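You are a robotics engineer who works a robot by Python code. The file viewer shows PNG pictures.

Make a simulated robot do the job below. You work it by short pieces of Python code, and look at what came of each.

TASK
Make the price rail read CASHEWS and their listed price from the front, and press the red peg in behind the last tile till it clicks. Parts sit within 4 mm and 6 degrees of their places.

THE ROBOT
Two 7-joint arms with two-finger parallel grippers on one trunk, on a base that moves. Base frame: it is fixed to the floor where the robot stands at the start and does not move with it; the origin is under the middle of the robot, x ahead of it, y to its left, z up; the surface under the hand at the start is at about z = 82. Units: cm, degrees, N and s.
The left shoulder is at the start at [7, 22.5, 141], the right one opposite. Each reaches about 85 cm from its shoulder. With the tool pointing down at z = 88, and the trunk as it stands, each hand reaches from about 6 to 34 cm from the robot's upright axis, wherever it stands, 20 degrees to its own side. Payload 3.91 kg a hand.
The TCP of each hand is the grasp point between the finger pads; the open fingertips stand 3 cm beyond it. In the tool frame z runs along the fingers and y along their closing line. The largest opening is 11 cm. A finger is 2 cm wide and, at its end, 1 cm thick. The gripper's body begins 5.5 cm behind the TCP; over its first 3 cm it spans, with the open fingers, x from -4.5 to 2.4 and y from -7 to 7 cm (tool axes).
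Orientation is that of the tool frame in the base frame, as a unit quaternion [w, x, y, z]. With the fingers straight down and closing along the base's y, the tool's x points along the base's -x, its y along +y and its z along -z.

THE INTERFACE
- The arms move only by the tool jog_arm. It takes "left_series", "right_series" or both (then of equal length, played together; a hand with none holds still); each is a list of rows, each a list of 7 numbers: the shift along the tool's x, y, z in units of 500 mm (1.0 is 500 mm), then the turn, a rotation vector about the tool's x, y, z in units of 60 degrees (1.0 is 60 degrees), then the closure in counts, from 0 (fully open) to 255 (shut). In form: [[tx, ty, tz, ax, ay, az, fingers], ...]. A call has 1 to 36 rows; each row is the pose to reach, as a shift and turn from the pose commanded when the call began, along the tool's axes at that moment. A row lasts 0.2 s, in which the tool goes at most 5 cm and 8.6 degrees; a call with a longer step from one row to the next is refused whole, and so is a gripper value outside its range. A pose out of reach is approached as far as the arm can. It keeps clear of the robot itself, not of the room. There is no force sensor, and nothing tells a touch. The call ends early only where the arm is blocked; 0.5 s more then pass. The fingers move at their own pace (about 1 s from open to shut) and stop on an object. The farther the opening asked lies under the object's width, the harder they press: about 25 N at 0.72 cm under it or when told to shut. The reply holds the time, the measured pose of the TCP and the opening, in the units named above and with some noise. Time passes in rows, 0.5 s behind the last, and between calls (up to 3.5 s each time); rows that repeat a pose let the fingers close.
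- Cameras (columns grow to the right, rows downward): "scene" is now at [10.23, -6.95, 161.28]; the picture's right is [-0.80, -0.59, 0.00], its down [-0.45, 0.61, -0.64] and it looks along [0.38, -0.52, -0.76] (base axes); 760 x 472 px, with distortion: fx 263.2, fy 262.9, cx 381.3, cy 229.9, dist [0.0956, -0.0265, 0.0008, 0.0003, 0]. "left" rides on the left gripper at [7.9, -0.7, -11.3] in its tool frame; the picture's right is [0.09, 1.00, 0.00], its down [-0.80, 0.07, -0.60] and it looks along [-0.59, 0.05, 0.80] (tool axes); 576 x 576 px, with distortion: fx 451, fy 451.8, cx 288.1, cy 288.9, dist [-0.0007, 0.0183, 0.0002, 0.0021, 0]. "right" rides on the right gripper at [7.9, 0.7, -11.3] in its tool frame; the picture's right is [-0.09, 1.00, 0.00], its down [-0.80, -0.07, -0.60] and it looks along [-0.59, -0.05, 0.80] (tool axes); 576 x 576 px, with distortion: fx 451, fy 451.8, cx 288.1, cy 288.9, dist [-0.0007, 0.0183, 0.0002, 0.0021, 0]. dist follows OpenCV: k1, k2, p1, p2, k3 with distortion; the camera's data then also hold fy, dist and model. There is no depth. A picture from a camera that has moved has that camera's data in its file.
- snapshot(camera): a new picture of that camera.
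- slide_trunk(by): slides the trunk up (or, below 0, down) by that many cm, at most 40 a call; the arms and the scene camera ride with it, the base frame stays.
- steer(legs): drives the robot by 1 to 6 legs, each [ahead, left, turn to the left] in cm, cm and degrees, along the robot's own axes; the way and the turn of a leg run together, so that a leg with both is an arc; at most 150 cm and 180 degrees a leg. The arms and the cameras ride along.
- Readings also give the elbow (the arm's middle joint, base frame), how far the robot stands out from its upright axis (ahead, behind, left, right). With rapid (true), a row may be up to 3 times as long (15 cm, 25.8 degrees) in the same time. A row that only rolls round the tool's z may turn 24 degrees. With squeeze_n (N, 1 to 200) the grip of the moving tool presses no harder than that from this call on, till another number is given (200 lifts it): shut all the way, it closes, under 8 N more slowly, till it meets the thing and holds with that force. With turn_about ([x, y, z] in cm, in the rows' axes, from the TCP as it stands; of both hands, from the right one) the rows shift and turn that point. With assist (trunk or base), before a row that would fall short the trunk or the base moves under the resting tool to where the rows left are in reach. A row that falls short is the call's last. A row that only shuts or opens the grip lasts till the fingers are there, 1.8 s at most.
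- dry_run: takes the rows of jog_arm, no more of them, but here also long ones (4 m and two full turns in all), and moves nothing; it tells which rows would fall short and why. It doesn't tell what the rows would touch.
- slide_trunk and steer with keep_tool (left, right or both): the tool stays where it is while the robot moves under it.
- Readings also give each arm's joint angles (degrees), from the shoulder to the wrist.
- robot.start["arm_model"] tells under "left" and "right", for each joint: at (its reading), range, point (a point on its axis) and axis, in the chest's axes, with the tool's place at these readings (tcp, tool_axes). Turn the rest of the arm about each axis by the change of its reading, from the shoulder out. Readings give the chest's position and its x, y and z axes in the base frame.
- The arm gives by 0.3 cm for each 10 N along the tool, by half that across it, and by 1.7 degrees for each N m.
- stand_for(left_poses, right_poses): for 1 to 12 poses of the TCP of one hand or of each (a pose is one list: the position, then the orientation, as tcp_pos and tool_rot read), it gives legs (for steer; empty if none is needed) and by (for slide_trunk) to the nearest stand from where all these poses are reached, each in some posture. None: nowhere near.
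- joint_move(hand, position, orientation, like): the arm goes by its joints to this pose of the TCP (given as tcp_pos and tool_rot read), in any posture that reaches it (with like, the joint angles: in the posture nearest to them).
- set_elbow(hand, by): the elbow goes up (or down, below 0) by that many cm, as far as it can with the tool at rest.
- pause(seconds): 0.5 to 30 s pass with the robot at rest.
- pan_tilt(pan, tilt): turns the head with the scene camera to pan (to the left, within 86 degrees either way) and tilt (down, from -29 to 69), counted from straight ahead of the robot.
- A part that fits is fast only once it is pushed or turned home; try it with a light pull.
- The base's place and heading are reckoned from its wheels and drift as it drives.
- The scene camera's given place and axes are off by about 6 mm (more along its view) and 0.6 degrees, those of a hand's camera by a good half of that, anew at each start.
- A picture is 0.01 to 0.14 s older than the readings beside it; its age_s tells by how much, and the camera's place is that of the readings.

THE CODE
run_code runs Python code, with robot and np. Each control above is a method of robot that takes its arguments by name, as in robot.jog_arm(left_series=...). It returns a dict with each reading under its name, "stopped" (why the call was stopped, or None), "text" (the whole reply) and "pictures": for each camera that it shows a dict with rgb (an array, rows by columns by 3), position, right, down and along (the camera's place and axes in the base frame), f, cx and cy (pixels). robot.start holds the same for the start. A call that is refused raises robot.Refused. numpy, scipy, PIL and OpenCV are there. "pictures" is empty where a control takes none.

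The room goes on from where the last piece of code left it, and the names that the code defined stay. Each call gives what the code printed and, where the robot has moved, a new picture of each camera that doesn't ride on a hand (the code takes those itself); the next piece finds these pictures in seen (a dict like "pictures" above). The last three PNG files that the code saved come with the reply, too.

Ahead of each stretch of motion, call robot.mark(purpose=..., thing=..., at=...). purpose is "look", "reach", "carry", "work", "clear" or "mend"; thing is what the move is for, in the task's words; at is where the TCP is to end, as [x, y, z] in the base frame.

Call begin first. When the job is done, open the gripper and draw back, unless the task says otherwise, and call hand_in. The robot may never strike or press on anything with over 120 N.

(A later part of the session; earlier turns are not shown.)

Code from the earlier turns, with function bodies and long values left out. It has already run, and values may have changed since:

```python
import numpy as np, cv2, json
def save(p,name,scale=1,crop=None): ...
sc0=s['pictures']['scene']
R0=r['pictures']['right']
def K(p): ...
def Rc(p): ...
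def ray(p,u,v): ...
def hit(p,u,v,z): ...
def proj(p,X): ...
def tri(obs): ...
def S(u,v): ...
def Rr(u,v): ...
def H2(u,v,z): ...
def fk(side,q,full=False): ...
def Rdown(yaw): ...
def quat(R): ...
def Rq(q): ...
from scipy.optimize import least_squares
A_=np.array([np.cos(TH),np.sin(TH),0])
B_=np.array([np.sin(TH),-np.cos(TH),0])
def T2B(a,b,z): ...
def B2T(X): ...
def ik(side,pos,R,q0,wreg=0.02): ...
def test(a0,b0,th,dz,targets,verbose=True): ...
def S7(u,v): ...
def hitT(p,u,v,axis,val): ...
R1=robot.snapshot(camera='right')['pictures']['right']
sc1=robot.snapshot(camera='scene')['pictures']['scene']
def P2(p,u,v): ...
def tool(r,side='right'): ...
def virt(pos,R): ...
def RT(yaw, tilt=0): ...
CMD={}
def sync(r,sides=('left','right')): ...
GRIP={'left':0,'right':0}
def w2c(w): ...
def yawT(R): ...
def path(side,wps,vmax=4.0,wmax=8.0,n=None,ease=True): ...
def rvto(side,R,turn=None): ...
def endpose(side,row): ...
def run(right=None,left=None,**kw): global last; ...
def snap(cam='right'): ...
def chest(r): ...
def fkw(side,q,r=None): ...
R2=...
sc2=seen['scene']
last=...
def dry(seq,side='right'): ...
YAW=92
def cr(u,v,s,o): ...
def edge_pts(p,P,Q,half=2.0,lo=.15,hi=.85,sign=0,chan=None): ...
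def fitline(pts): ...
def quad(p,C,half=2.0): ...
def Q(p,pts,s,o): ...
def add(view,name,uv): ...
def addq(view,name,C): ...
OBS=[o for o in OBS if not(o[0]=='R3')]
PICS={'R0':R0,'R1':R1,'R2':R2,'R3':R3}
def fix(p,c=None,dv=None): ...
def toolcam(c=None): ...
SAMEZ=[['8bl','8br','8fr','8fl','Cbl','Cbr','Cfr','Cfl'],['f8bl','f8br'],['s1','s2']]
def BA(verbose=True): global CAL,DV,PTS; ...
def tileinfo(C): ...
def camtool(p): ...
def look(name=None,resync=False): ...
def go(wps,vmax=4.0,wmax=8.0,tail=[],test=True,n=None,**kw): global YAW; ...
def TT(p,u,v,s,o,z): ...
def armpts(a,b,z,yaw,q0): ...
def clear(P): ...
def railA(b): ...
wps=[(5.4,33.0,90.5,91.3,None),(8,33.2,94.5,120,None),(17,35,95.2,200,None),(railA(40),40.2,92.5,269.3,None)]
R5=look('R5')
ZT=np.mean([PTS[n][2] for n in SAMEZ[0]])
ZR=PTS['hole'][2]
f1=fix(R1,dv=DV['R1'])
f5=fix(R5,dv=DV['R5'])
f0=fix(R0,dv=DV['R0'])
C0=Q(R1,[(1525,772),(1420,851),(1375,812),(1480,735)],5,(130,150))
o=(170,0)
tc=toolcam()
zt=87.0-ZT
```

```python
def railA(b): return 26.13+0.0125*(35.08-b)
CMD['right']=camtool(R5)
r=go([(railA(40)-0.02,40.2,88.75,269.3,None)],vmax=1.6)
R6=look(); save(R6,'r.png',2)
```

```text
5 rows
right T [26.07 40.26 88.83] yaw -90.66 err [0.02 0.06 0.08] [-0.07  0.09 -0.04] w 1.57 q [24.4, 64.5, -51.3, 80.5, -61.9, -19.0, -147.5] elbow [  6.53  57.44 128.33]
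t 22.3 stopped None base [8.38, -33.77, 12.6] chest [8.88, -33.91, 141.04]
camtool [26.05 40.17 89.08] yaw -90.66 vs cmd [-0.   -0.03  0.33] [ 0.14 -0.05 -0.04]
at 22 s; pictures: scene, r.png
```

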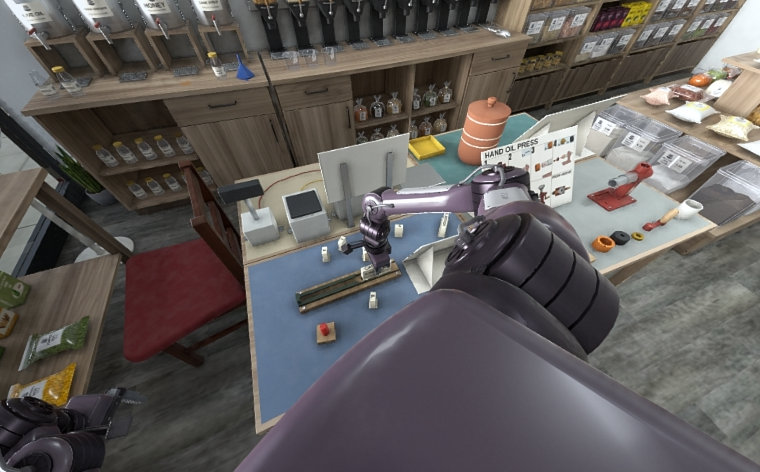

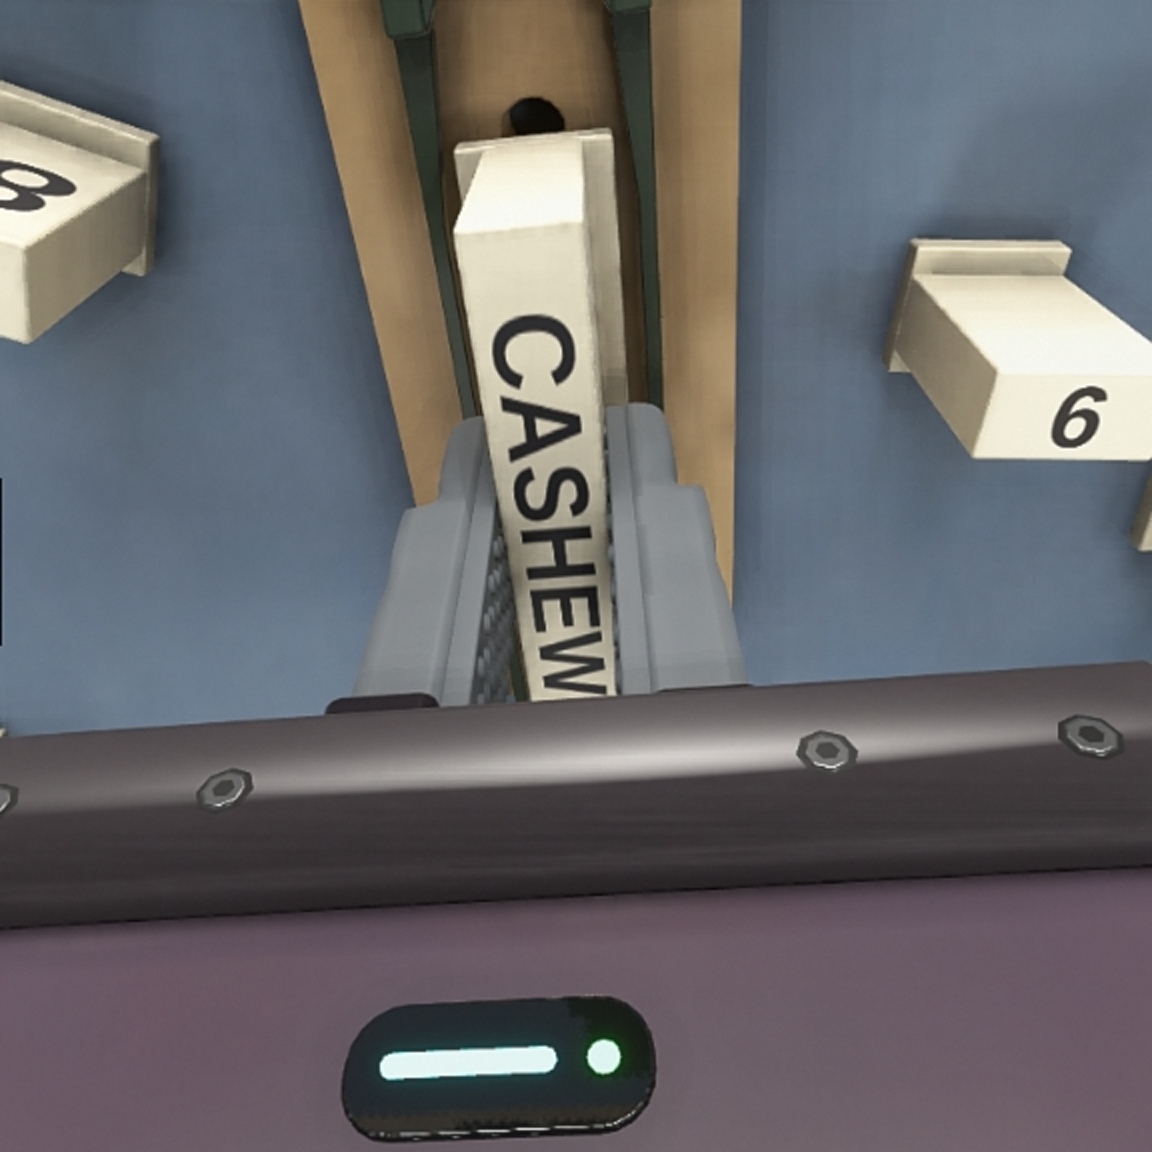

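```python
def track(pa,pb,uv,guess,r=9,s=6):
    A=cv2.cvtColor(pa['rgb'],cv2.COLOR_RGB2GRAY).astype(np.float32);B=cv2.cvtColor(pb['rgb'],cv2.COLOR_RGB2GRAY).astype(np.float32)
    a=cv2.resize(cv2.getRectSubPix(A,(2*r+1,2*r+1),tuple(map(float,uv))),None,fx=5,fy=5,interpolation=cv2.INTER_CUBIC)
    b=cv2.resize(cv2.getRectSubPix(B,(2*(r+s)+1,2*(r+s)+1),tuple(map(float,guess))),None,fx=5,fy=5,interpolation=cv2.INTER_CUBIC)
    m=cv2.matchTemplate(b,a,cv2.TM_CCOEFF_NORMED);_,mx,_,loc=cv2.minMaxLoc(m)
    return np.array(guess)+np.array(loc)/5-s,mx
def locate(pb,pa_name,names,r=5):
    pa=PICS[pa_name]; fb=fix(pb); U=[];X=[]
    for v,n,uv in OBS:
        if v==pa_name and n in names:
            g=proj(fb,PTS[n])[0]
            if not(6<g[0]<570 and 6<g[1]<570): continue
            u,mx=track(pa,pb,uv,g,r=r); print(n,u,u-g,round(mx,2))
            if mx>.8: U.append(u);X.append(PTS[n])
    s=least_squares(lambda d:np.r_[(proj(fix(pb,dv=d),X)-U).ravel()/.4,d[:3]/.15,d[3:]/.1],np.zeros(6))
    print('shift T',s.x[:3]@np.array([A_,B_,[0,0,1]]).T,s.x[3:],'rms',np.sqrt(np.mean(s.fun**2)))
    pos,R=camtool(pb); print('tool at',B2T(pos+s.x[:3])); return s.x
dv6=locate(R6,'R5',['8fl','8bl','6bl','6fl','6fr'])
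print('FK',B2T(fkw('right',last['right_joint angles'])[0]))
save(R6,'r1.png',8,(170,0,370,130))
```

```text
8fl [ 11.86 123.78] [-2.8 -0.2] 0.99
8bl [ 14.14 171.56] [-2.6  0. ] 1.0
6bl [498.3  185.34] [ 1.  -0.4] 1.0
6fl [486.08 228.78] [1.4 0. ] 1.0
shift T [ 0.01  0.05 -0.1 ] [-0.01 -0.02 -0.06] rms 0.3775167341568527
tool at [26.06 40.22 88.98]
FK [25.75 40.06 89.2 ]
at 22 s; pictures: r1.png
```

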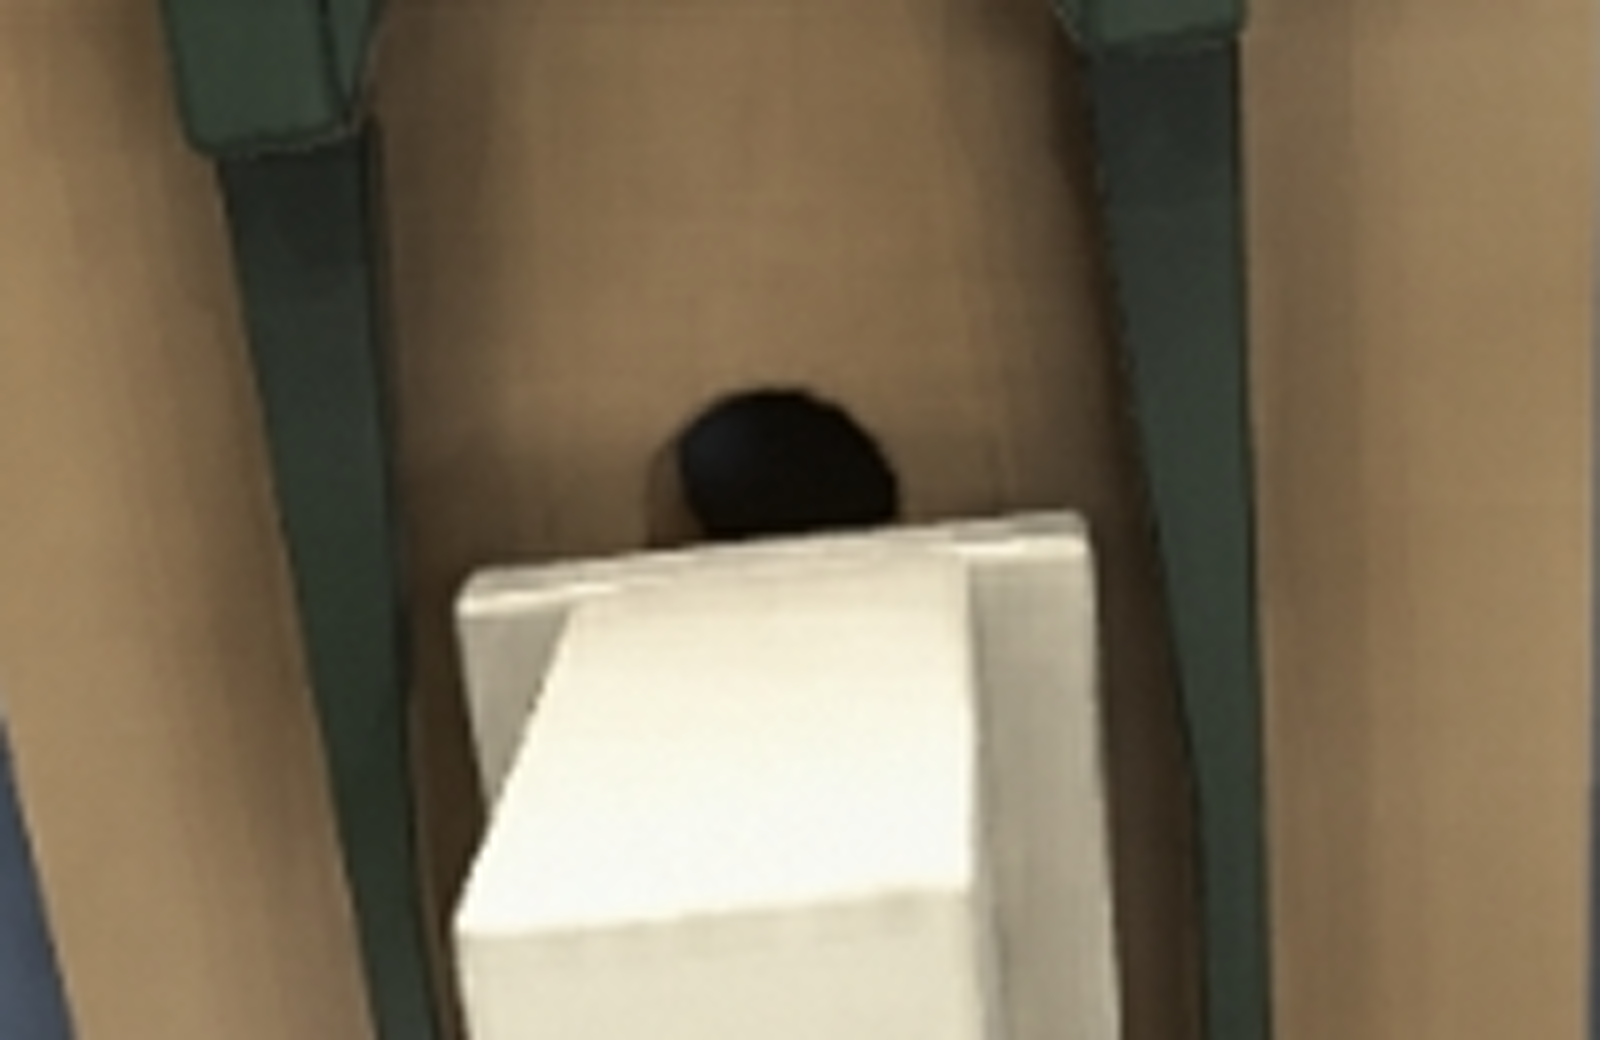

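```python
def slide(bs,z,yaw,da=0,tail=[],**kw):
    global YAW
    p0,R0_=CMD['right']; rv=rvto('right',RT(yaw),0); rows=[]
    for b in bs: rows.append([float(x) for x in (*(R0_.T@(T2B(railA(b)+da,b,z)-p0)/50),*(rv/60),GRIP['right'])])
    for w in tail: rows.append(rows[-1][:6]+[rows[-1][6] if w is None else w2c(w)])
    d=robot.dry_run(right_series=rows)['text']
    if not d.startswith('every'): print('NOT RUN',d); return None
    YAW=yaw; return run(right=rows,**kw)
robot.mark(purpose="work",thing="CASHEWS tile, slid along the rail to the stop",at=T2B(railA(20.1),20.1,89).tolist())
r=slide([39.7,38.9,38.1,37.3,36.4,35.2,33.6,31.6,29.5,27.4,25.4,23.7,22.4,21.6,21.2],88.82,269.3,da=-0.02)
R7=look(); save(R7,'r.png',2)
```

```text
right T [26.33 21.24 88.97] yaw -90.57 err [0.05 0.04 0.15] [ 0.07 -0.09 -0.13] w 1.57 q [40.3, 38.1, -56.3, 67.3, -71.8, -32.9, -137.3] elbow [ 10.93  44.94 122.87]
t 25.7 stopped None base [8.38, -33.77, 12.6] chest [8.94, -33.9, 141.05]
camtool [26.26 21.26 88.93] yaw -90.51 vs cmd [-0.02  0.06  0.11] [ 0.08 -0.03 -0.19]
at 26 s; pictures: scene, r.png
```

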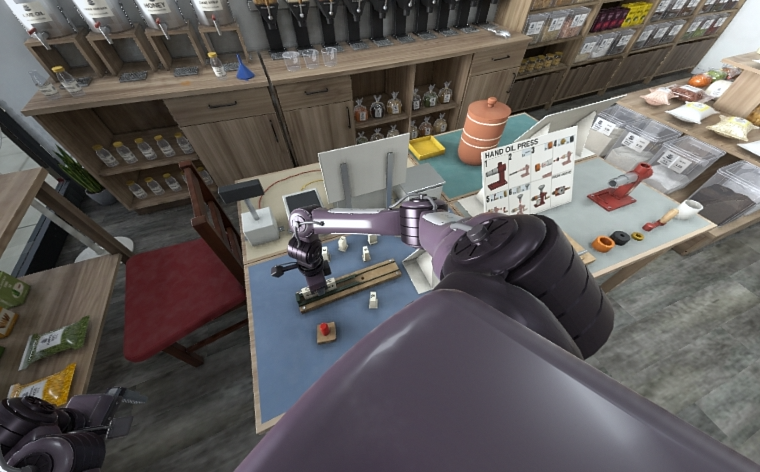

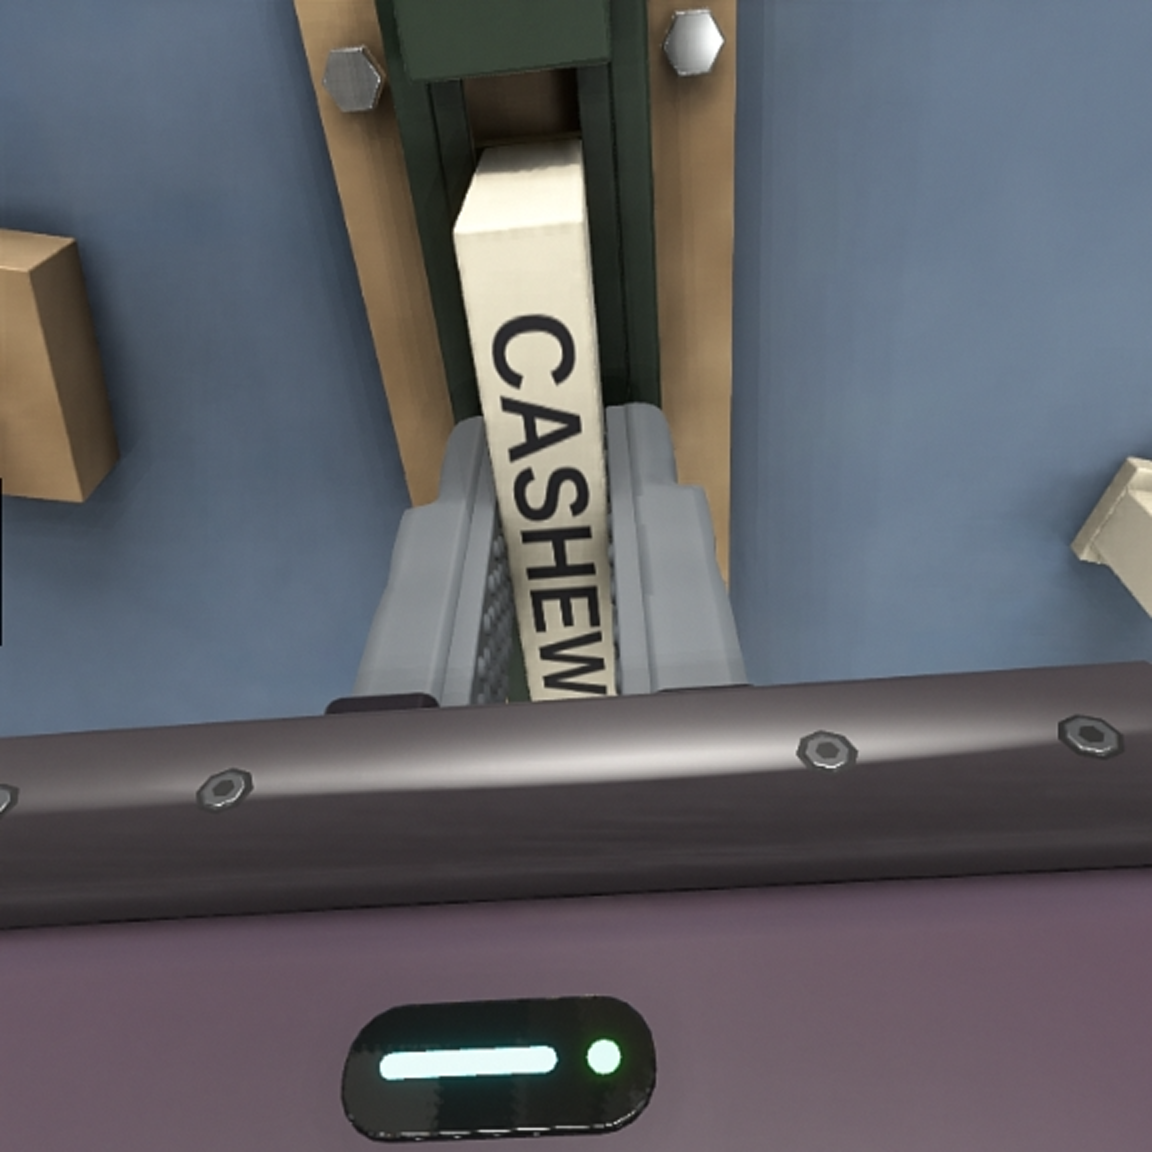

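```python
f7=fix(R7)
for z in (85.5,86,86.5,87): print(z,TT(f7,410,82,2,(0,0),z),TT(f7,608,63,2,(0,0),z), TT(f0,1005,700,5,(180,190),z))
print('screws',TT(f7,353,78,2,(0,0),84.25),TT(f7,694,42,2,(0,0),84.25))
print('tile end',TT(f7,455,234,2,(0,0),89.1),TT(f7,583,221,2,(0,0),89.1))
print('holder',TT(f7,76,238,2,(0,0),82.02),TT(f7,119,456,2,(0,0),82.02),[TT(f7,30,269,2,(0,0),z) for z in (83.8,84,84.2)])
g=np.clip((R7['rgb']/255.)**0.55*255,0,255).astype(np.uint8); save(g,'r1.png',8,(170,0,370,130))
g=np.clip((R0['rgb']/255.)**0.55*255,0,255).astype(np.uint8); save(g,'r2.png',12,(340,290,410,350))
```

```text
85.5 [24.73 14.99 85.5 ] [27.61 15.05 85.5 ] [24.83 15.18 85.5 ]
86 [24.82 14.93 86.  ] [27.6  14.99 86.  ] [24.42 15.4  86.  ]
86.5 [24.91 14.87 86.5 ] [27.59 14.92 86.5 ] [24.01 15.62 86.5 ]
87 [24.99 14.81 87.  ] [27.59 14.86 87.  ] [23.6  15.84 87.  ]
screws [23.62 15.   84.25] [28.97 15.07 84.25]
tile end [25.57 16.2  89.1 ] [27.12 16.21 89.1 ]
holder [16.96 17.43 82.02] [15.82 22.21 82.02] [array([16.9 , 17.46, 83.8 ]), array([17.03, 17.41, 84.  ]), array([17.15, 17.36, 84.2 ])]
at 26 s; pictures: r1.png, r2.png
```

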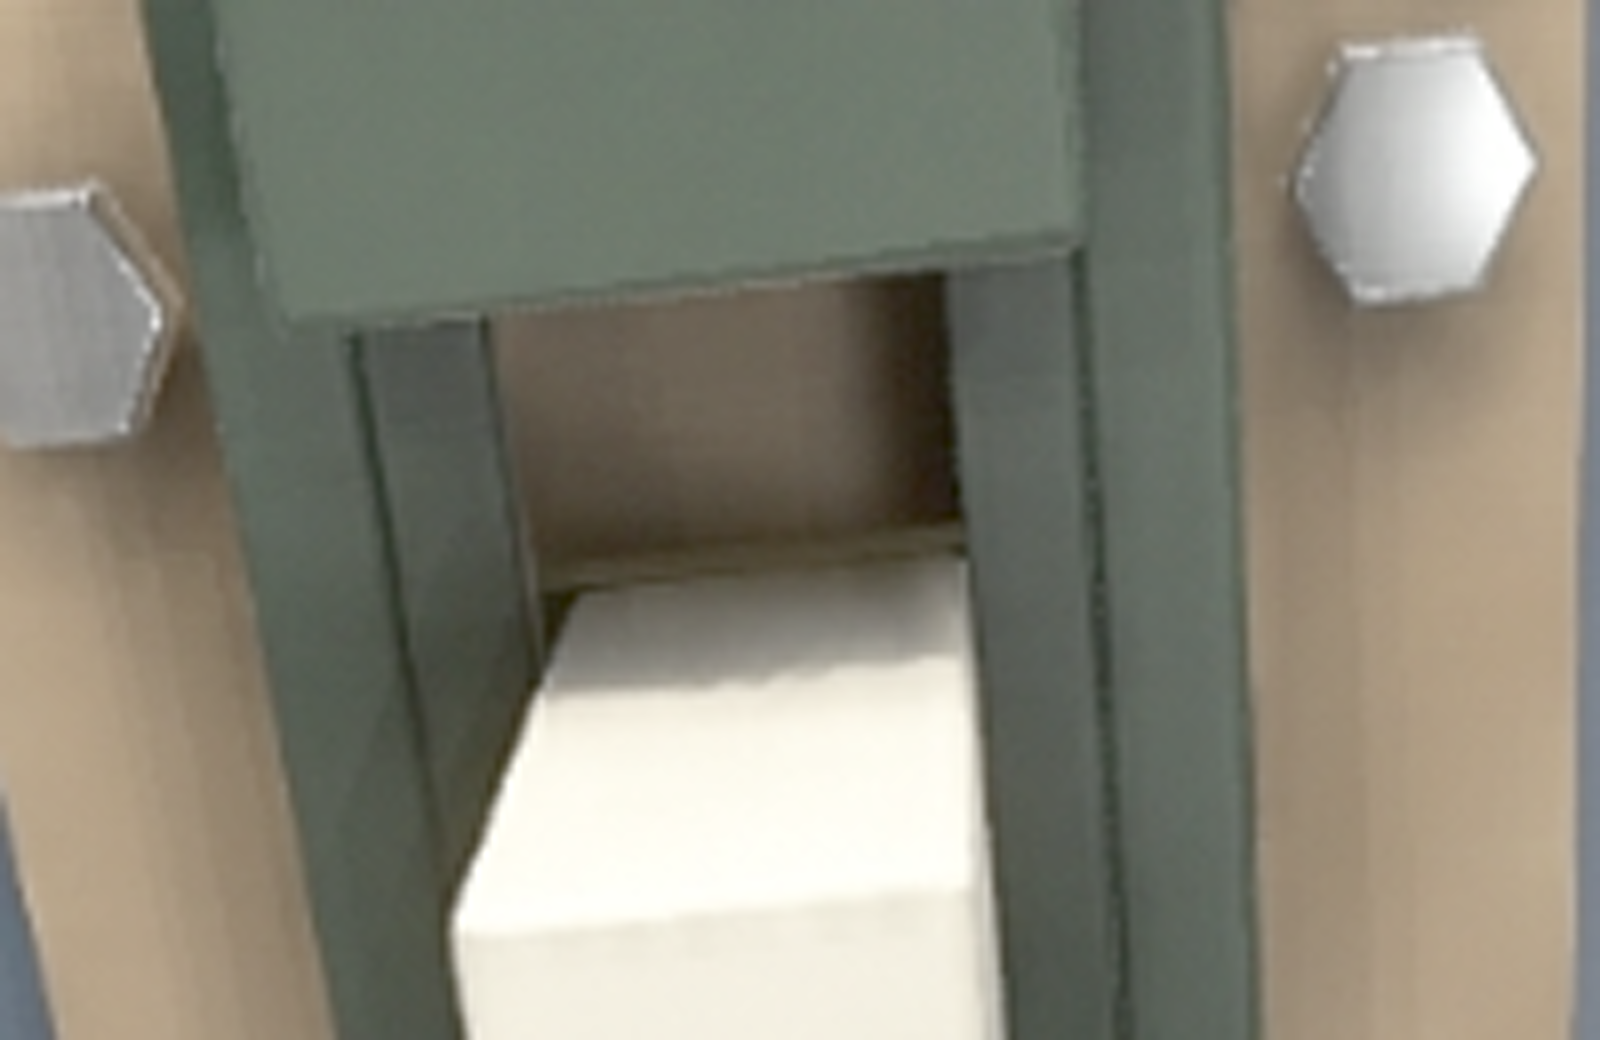

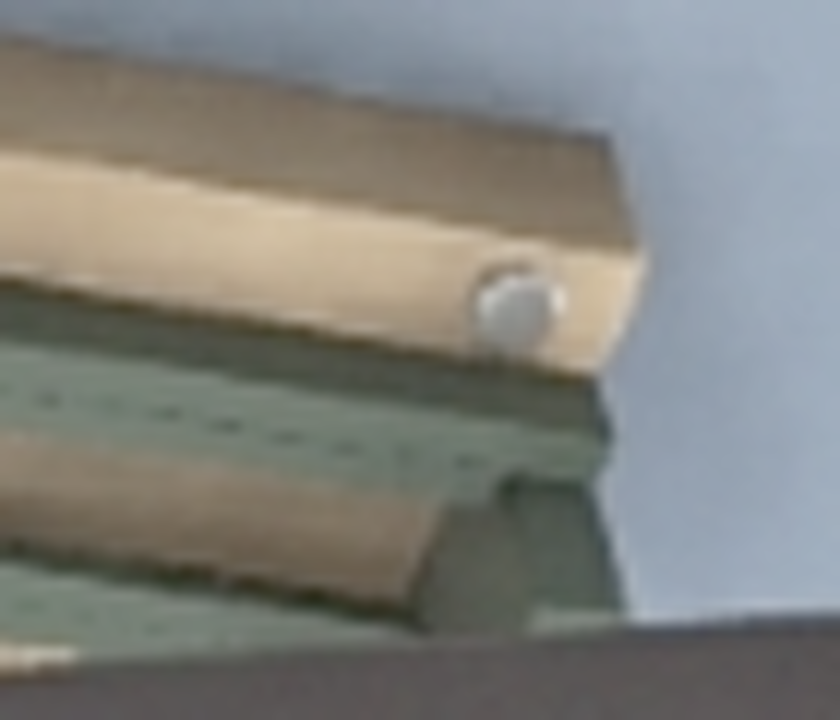

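```python
r=slide([20.7,20.2,19.9,19.72],88.85,269.3,da=-0.02)
R8=look(); save(R8,'r.png',2)
f8=fix(R8)
```

```text
right T [26.36 19.86 89.07] yaw -90.73 err [0.06 0.14 0.22] [0.   0.   0.03] w 1.57 q [41.5, 36.0, -56.8, 65.5, -72.0, -33.5, -136.9] elbow [ 11.17  43.57 122.5 ]
t 26.8 stopped None base [8.38, -33.78, 12.6] chest [8.86, -33.96, 141.04]
camtool [26.24 20.01 89.01] yaw -90.68 vs cmd [-0.06  0.29  0.16] [ 0.05 -0.03 -0.02]
at 27 s; pictures: scene, r.png
```

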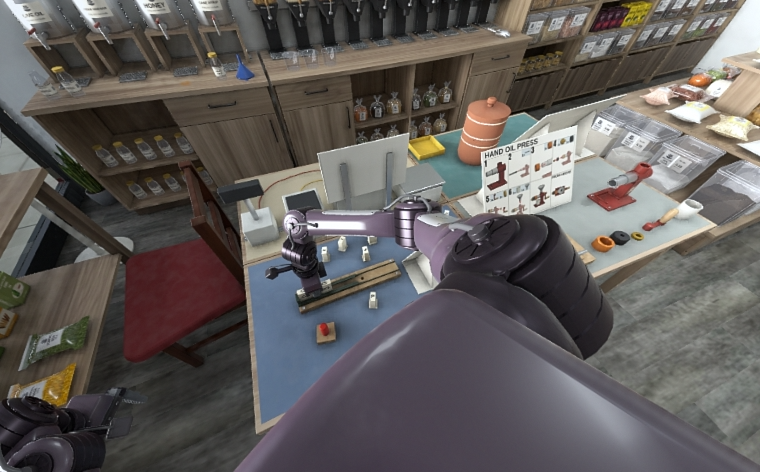

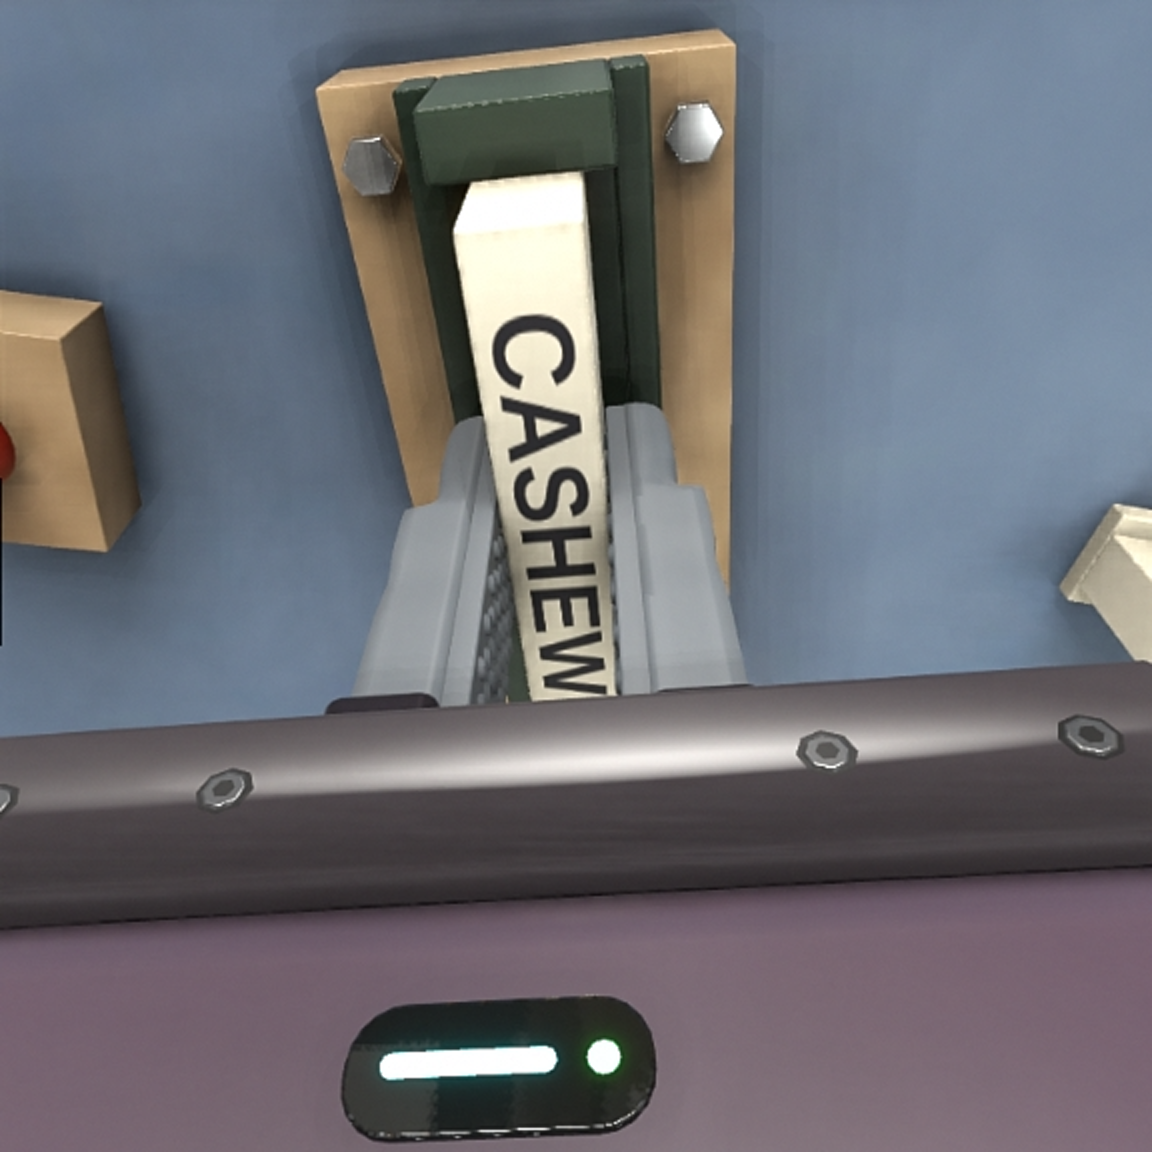

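```python
for z in (86.5,87,87.5): print(z,TT(f8,427,185,2,(0,0),z),TT(f8,615,166,2,(0,0),z))
print('tile end',TT(f8,455,234,2,(0,0),89.15),TT(f8,583,221,2,(0,0),89.15))
print('screws',TT(f8,371,165,2,(0,0),84.25),TT(f8,694,132,2,(0,0),84.25))
gap=TT(f8,455,234,2,(0,0),89.15)[1]-TT(f8,427,185,2,(0,0),87)[1]; print('gap',gap)
def grip(w,**kw):
    return run(right=[[0,0,0,0,0,0,w2c(w)]],**kw)
if gap<0.15:
    robot.mark(purpose="clear",thing="CASHEWS tile",at=T2B(26.3,20,93.5).tolist())
    grip(4.0)
    robot.mark(purpose="reach",thing="8. tile",at=T2B(17.2,35.31,87.1).tolist())
    r=go([(26.3,20.0,93,269.3,None),(23.5,25,95,235,None),(17.5,34.8,93.5,162,None),(17.2,35.31,91,155.4,None),(17.2,35.31,87.05,155.4,None)],vmax=3.2,wmax=8.2,tail=[0])
    R9=look(); save(R9,'r.png',2)
```

```text
86.5 [24.85 14.95 86.5 ] [27.59 14.98 86.5 ]
87 [24.94 14.84 87.  ] [27.58 14.87 87.  ]
87.5 [25.03 14.73 87.5 ] [27.57 14.76 87.5 ]
tile end [25.55 14.96 89.15] [27.11 14.97 89.15]
screws [23.58 15.03 84.25] [28.95 15.11 84.25]
gap 0.11679077826623185
right T [26.37 19.75 88.8 ] yaw -90.73 err [ 0.07  0.03 -0.05] [ 0.16 -0.02  0.03] w 3.96 q [41.4, 35.8, -56.9, 65.4, -71.9, -33.5, -136.9] elbow [ 10.86  43.7  122.65]
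t 27.9 stopped None base [8.38, -33.76, 12.7] chest [8.96, -33.75, 141.09]
20 rows
right T [17.03 35.41 87.18] yaw 155.16 err [-0.17  0.1   0.13] [-0.19 -0.17  0.24] w 1.53 q [22.6, 65.4, -61.0, 95.8, -55.9, -26.0, -20.1] elbow [  6.52  58.21 128.24]
t 32.8 stopped None base [8.38, -33.77, 12.6] chest [8.8, -33.99, 140.95]
camtool [17.13 35.39 87.29] yaw 155.24 vs cmd [-0.07  0.08  0.24] [-0.15 -0.15  0.16]
at 33 s; pictures: scene, r.png
```

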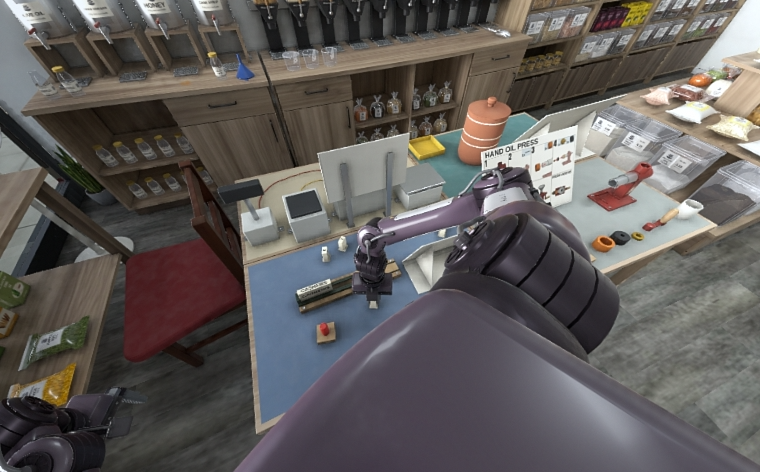

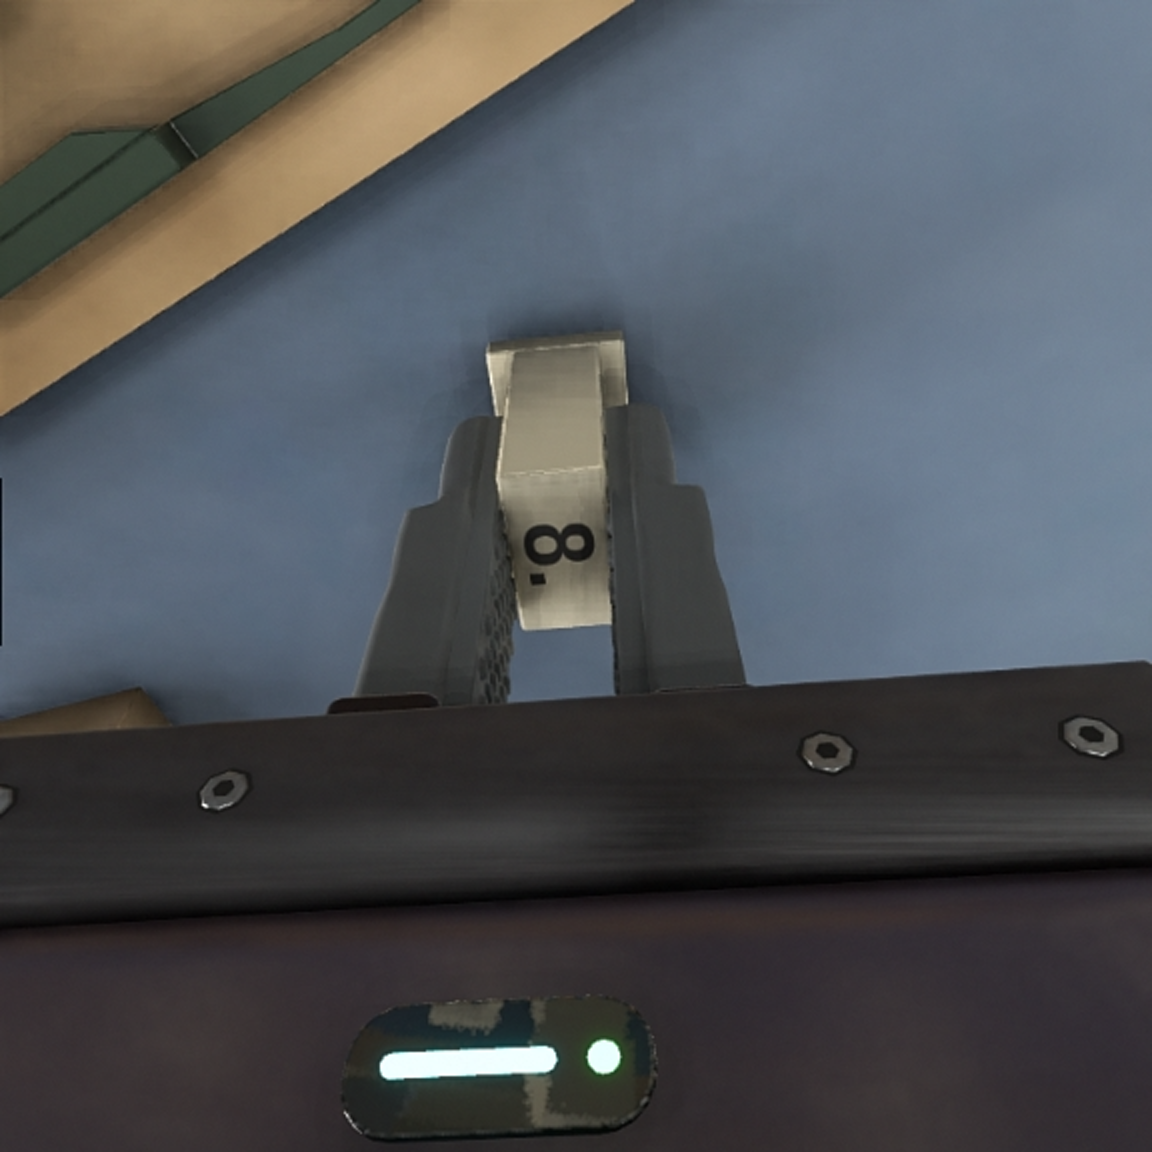

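```python
def seat(p,pts,ztop):
    tc=toolcam(); C=np.array([hit(tc,*cr(u,v,2,(0,0)),ztop) for u,v in pts]); print('in tool',C.tolist().__repr__()[:0],C,'centre',C.mean(0)); return C
seat(R9,[(497,476),(605,465),(611,624),(522,631)],87.22-87.14)
robot.mark(purpose="carry",thing="8. tile",at=T2B(railA(26.4),26.4,89.2).tolist())
r=go([(17.2,35.3,89.5,157,None),(20,36,92.3,195,None),(railA(38)-0.1,37.9,91.8,262,None),(railA(38)-0.02,38,90.4,269.3,None),(railA(38)-0.02,38,89.05,269.3,None)],vmax=2.2,wmax=8.2)
R10=look(); save(R10,'r.png',2)
```

```text
in tool  [[ 1.53 -0.76  0.08]
 [ 1.56  0.83  0.08]
 [-1.43  0.71  0.08]
 [-1.44 -0.77  0.08]] centre [0.06 0.   0.08]
18 rows
right T [26.03 37.87 89.23] yaw -90.73 err [-0.04 -0.13  0.18] [ 0.14 -0.18  0.03] w 1.53 q [38.4, 64.8, -69.4, 81.7, -59.6, -15.5, -140.7] elbow [  9.03  56.51 130.26]
t 36.8 stopped None base [8.38, -33.77, 12.6] chest [8.84, -34.01, 140.95]
camtool [26.02 37.94 89.16] yaw -90.72 vs cmd [-0.05 -0.06  0.11] [ 0.19 -0.16  0.02]
at 37 s; pictures: scene, r.png
```

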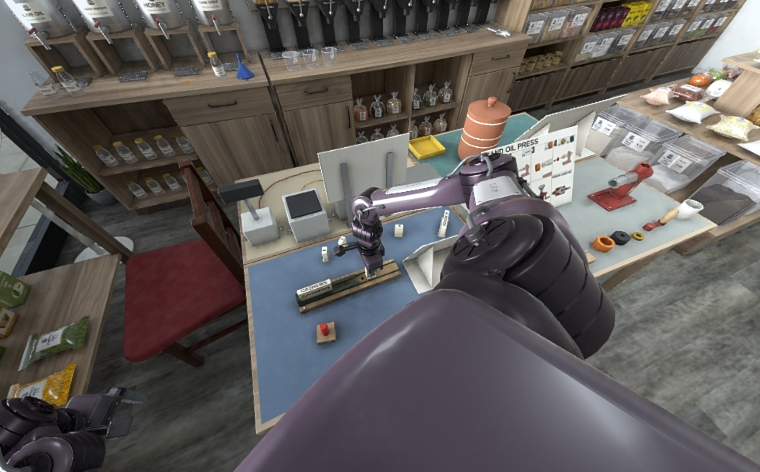

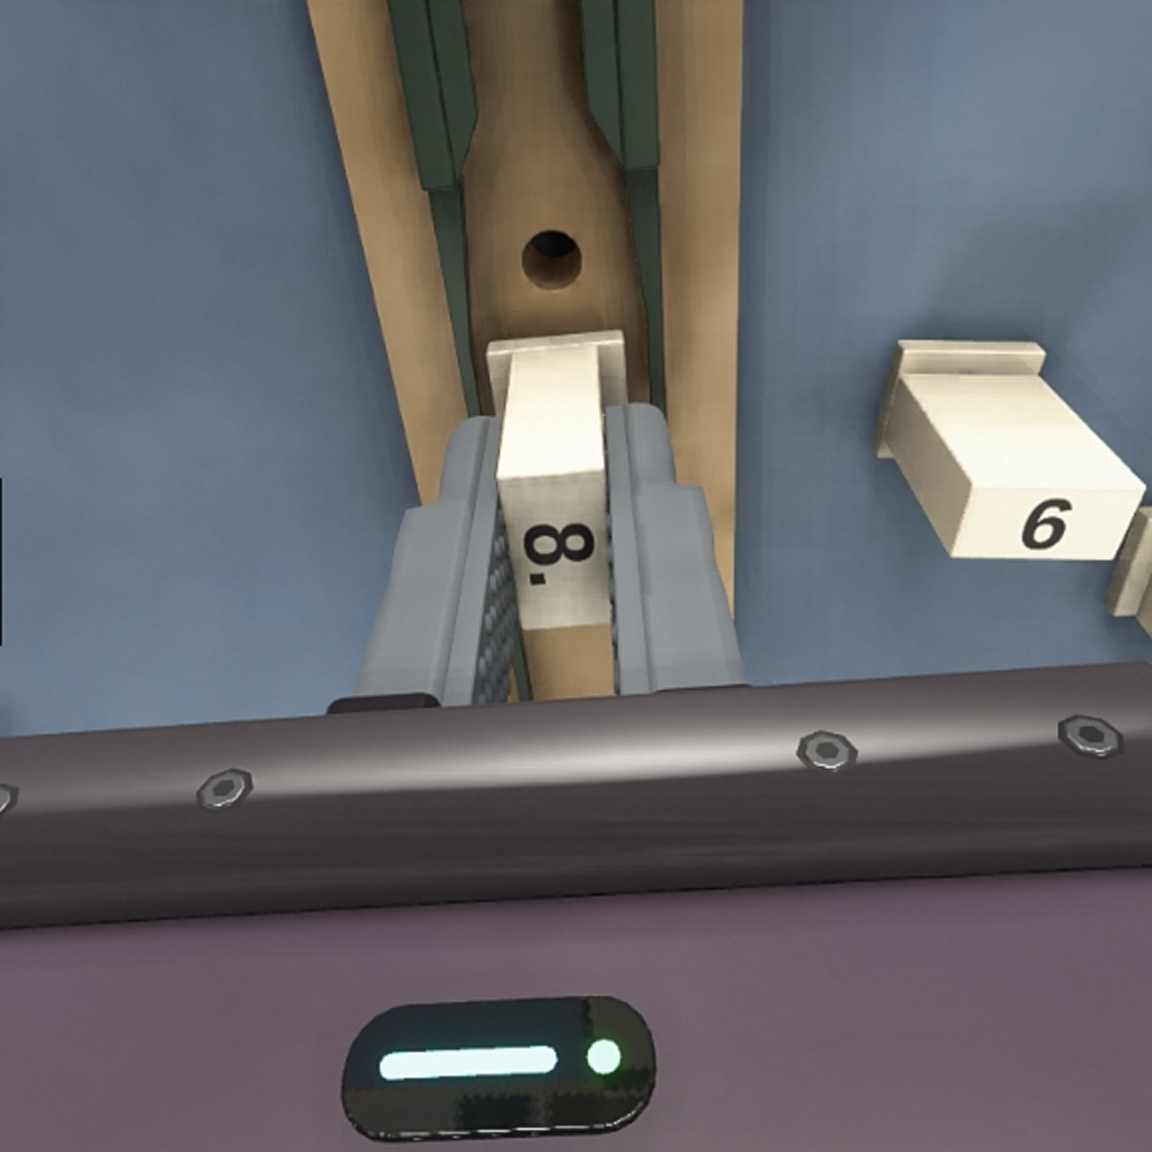

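```python
PICS['R10']=R10
f10=fix(R10); print('hole',TT(f10,552,260,2,(0,0),84.0),'foot',TT(f10,488,354,2,(0,0),84.45),TT(f10,624,340,2,(0,0),84.45))
robot.mark(purpose="work",thing="8. tile, slid along the rail up to CASHEWS",at=T2B(railA(26.4),26.4,89.2).tolist())
r=slide([37.6,36.8,35.9,35.0,34.1,33.1,31.7,30.1,28.6,27.5,26.8,26.45,26.3],89.07,269.3,da=0.02)
R11=look(); save(R11,'r.png',2)
```

```text
hole [26.15 34.97 84.  ] foot [24.77 36.43 84.45] [27.33 36.43 84.45]
right T [26.3  26.36 89.16] yaw -90.82 err [0.04 0.06 0.09] [ 0.14 -0.19  0.12] w 1.53 q [45.0, 48.7, -69.8, 75.0, -66.8, -22.8, -133.0] elbow [ 11.88  49.18 126.36]
t 39.6 stopped None base [8.38, -33.77, 12.6] chest [8.94, -33.92, 141.06]
camtool [26.13 26.43 89.19] yaw -90.70 vs cmd [-0.13  0.13  0.12] [ 0.23 -0.25  0.  ]
at 40 s; pictures: scene, r.png
```

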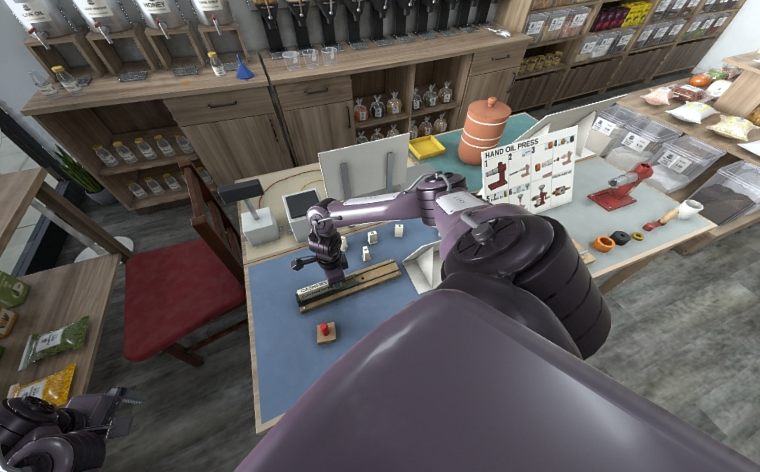

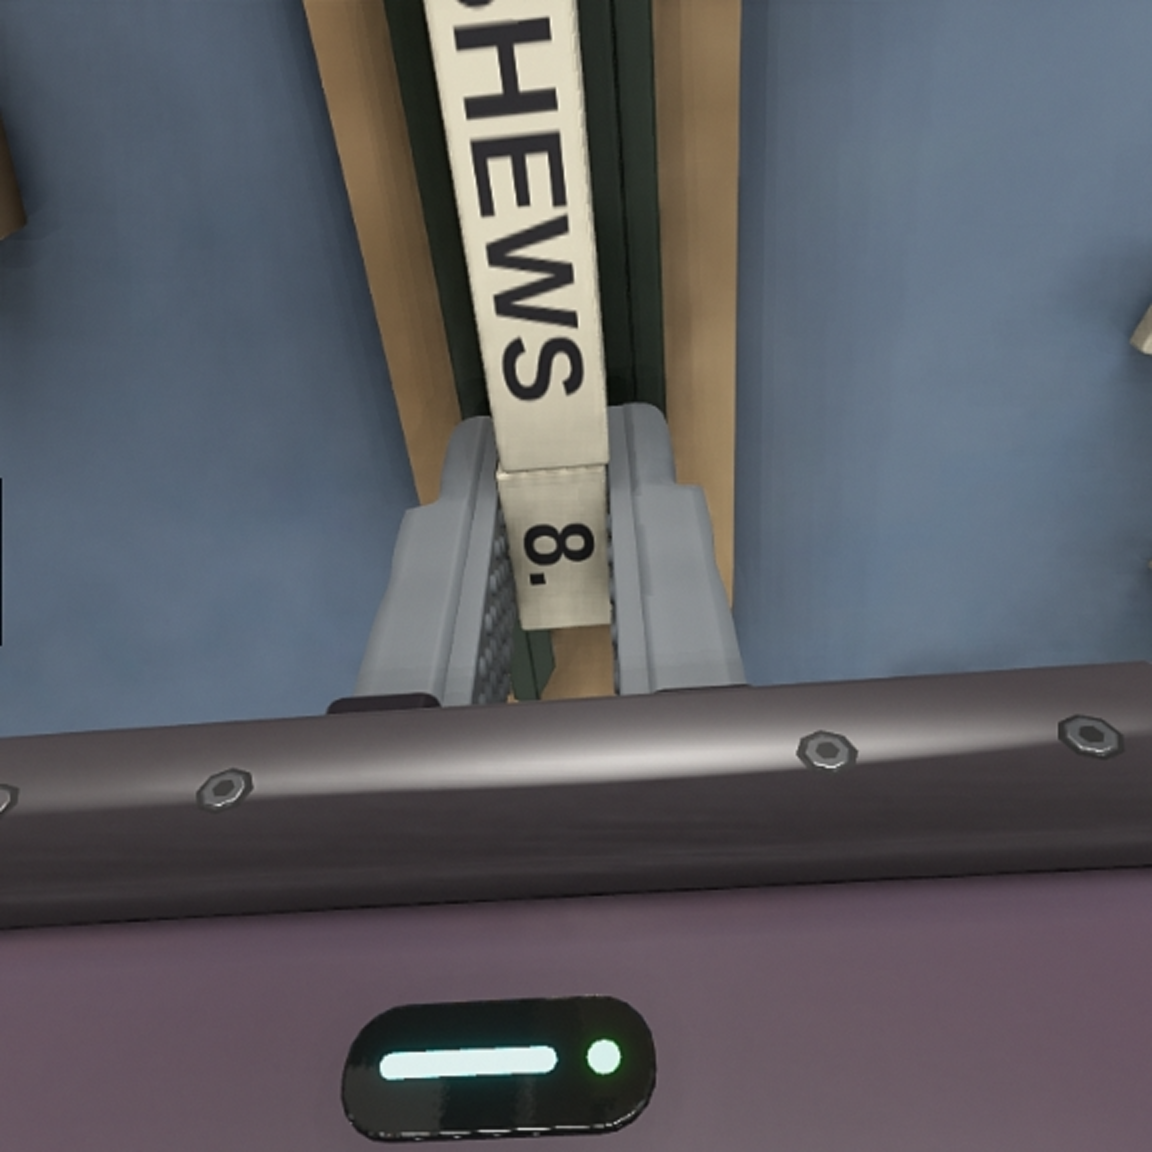

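```python
def S2(u,v): return (sc2,*cr(u,v,6,(280,205)))
for n,(a,b) in dict(boxTL=((63,292),(62,108)),boxTR=((180,243),(275,48)),boxBL=((90,372),(108,225)),boxBR=((190,327),(303,168)),post1=((257,297),(425,128)),post2=((368,247),(645,65))).items():
    X,res=tri([S(*a),S2(*b)]); print(n,B2T(X),res,B2T(hit(*S2(*b),82)))
print('board corners',B2T(tri([(sc0,317,112),(sc1,318,153)])[0]),B2T(tri([(sc0,326,160),(sc1,327,202)])[0]))
for nm,pts in dict(t9=[(612,457),(747,513),(714,574),(581,518)],t7=[(1042,746),(1182,707),(1196,764),(1064,805)]).items():
    tileinfo([hit(f1,*cr(u,v,5,(130,150)),ZT) for u,v in pts])
print(dry([(26.3,26.4,93.5,269.3),(34.5,39.6,94,173.4),(34.5,39.6,87.1,173.4),(34.5,39.6,92,173.4),(26.1,37.5,92,89.3),(26.1,37.5,89.1,89.3),(26.1,29.4,89.1,89.3),(26.1,29.4,94,89.3),(40.05,26.35,93,163.2),(40.05,26.35,87.1,163.2)]))
```

```text
boxTL [54.22 18.59 89.84] [0.01 0.01] [62.07 18.11 82.  ]
boxTR [52.29 31.37 91.57] [0.01 0.01] [61.87 32.52 82.  ]
boxBL [53.82 18.58 78.79] [0. 0.] [51.05 18.75 82.  ]
boxBR [54.17 31.45 78.25] [0.25 0.25] [50.66 31.17 82.  ]
post1 [53.48 40.12 79.02] [0.14 0.14] [50.76 39.55 82.  ]
post2 [53.22 56.44 78.94] [0.43 0.43] [50.14 55.35 82.  ]
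board corners [ 53.19  33.41 115.3 ] [52.17 32.76 96.3 ]
centre [40.59 44.54 87.14] L 2.93 W 1.58 read-dir yaw 88.1 (87.9 88.8)
centre [42.12 33.31 87.14] L 3.02 W 1.66 read-dir yaw 135.0 (135.7 132.8)
every row is in reach
at 40 s; pictures: scene
```

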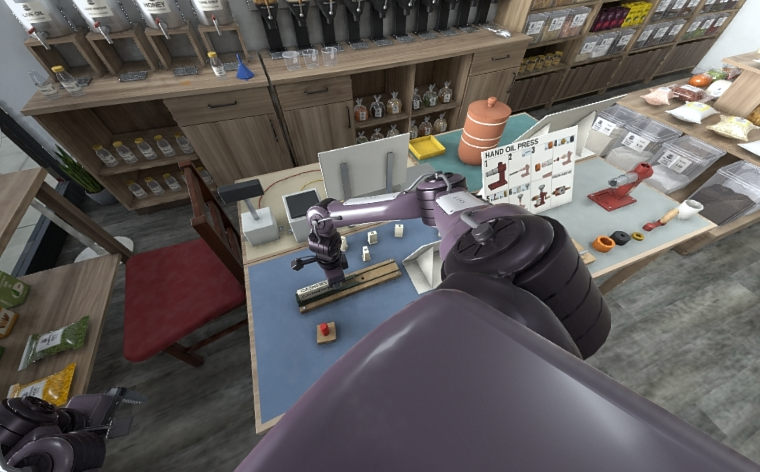

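```python
robot.mark(purpose="clear",thing="8. tile",at=T2B(26.25,26.4,93.3).tolist())
grip(4.0)
robot.mark(purpose="reach",thing="6 tile",at=T2B(34.48,39.59,87.1).tolist())
r=go([(26.25,26.4,92.8,269.3,None),(28.5,30,94.8,240,None),(34.2,39.1,93.2,180,None),(34.5,39.58,90.8,173.4,None),(34.5,39.58,87.05,173.4,None)],vmax=3.2,wmax=8.2,tail=[0])
R12=look(); save(R12,'r.png',2)
```

```text
right T [26.11 26.18 89.2 ] yaw -90.73 err [-0.14 -0.12  0.13] [0.09 0.07 0.03] w 4.03 q [45.0, 48.7, -69.8, 75.2, -66.5, -22.7, -133.1] elbow [ 11.53  49.21 126.48]
t 40.4 stopped None base [8.38, -33.77, 12.7] chest [8.94, -33.87, 141.06]
18 rows
right T [34.51 39.5  87.18] yaw 173.57 err [ 0.01 -0.08  0.13] [ 0.27 -0.41 -0.17] w 1.53 q [39.6, 50.5, -55.6, 50.2, -64.3, -16.7, -67.4] elbow [ 10.85  50.41 126.02]
t 45.4 stopped None base [8.38, -33.77, 12.7] chest [8.95, -33.96, 141.06]
camtool [34.51 39.51 87.28] yaw 173.56 vs cmd [ 0.01 -0.07  0.23] [ 0.27 -0.35 -0.15]
at 45 s; pictures: scene, r.png
```

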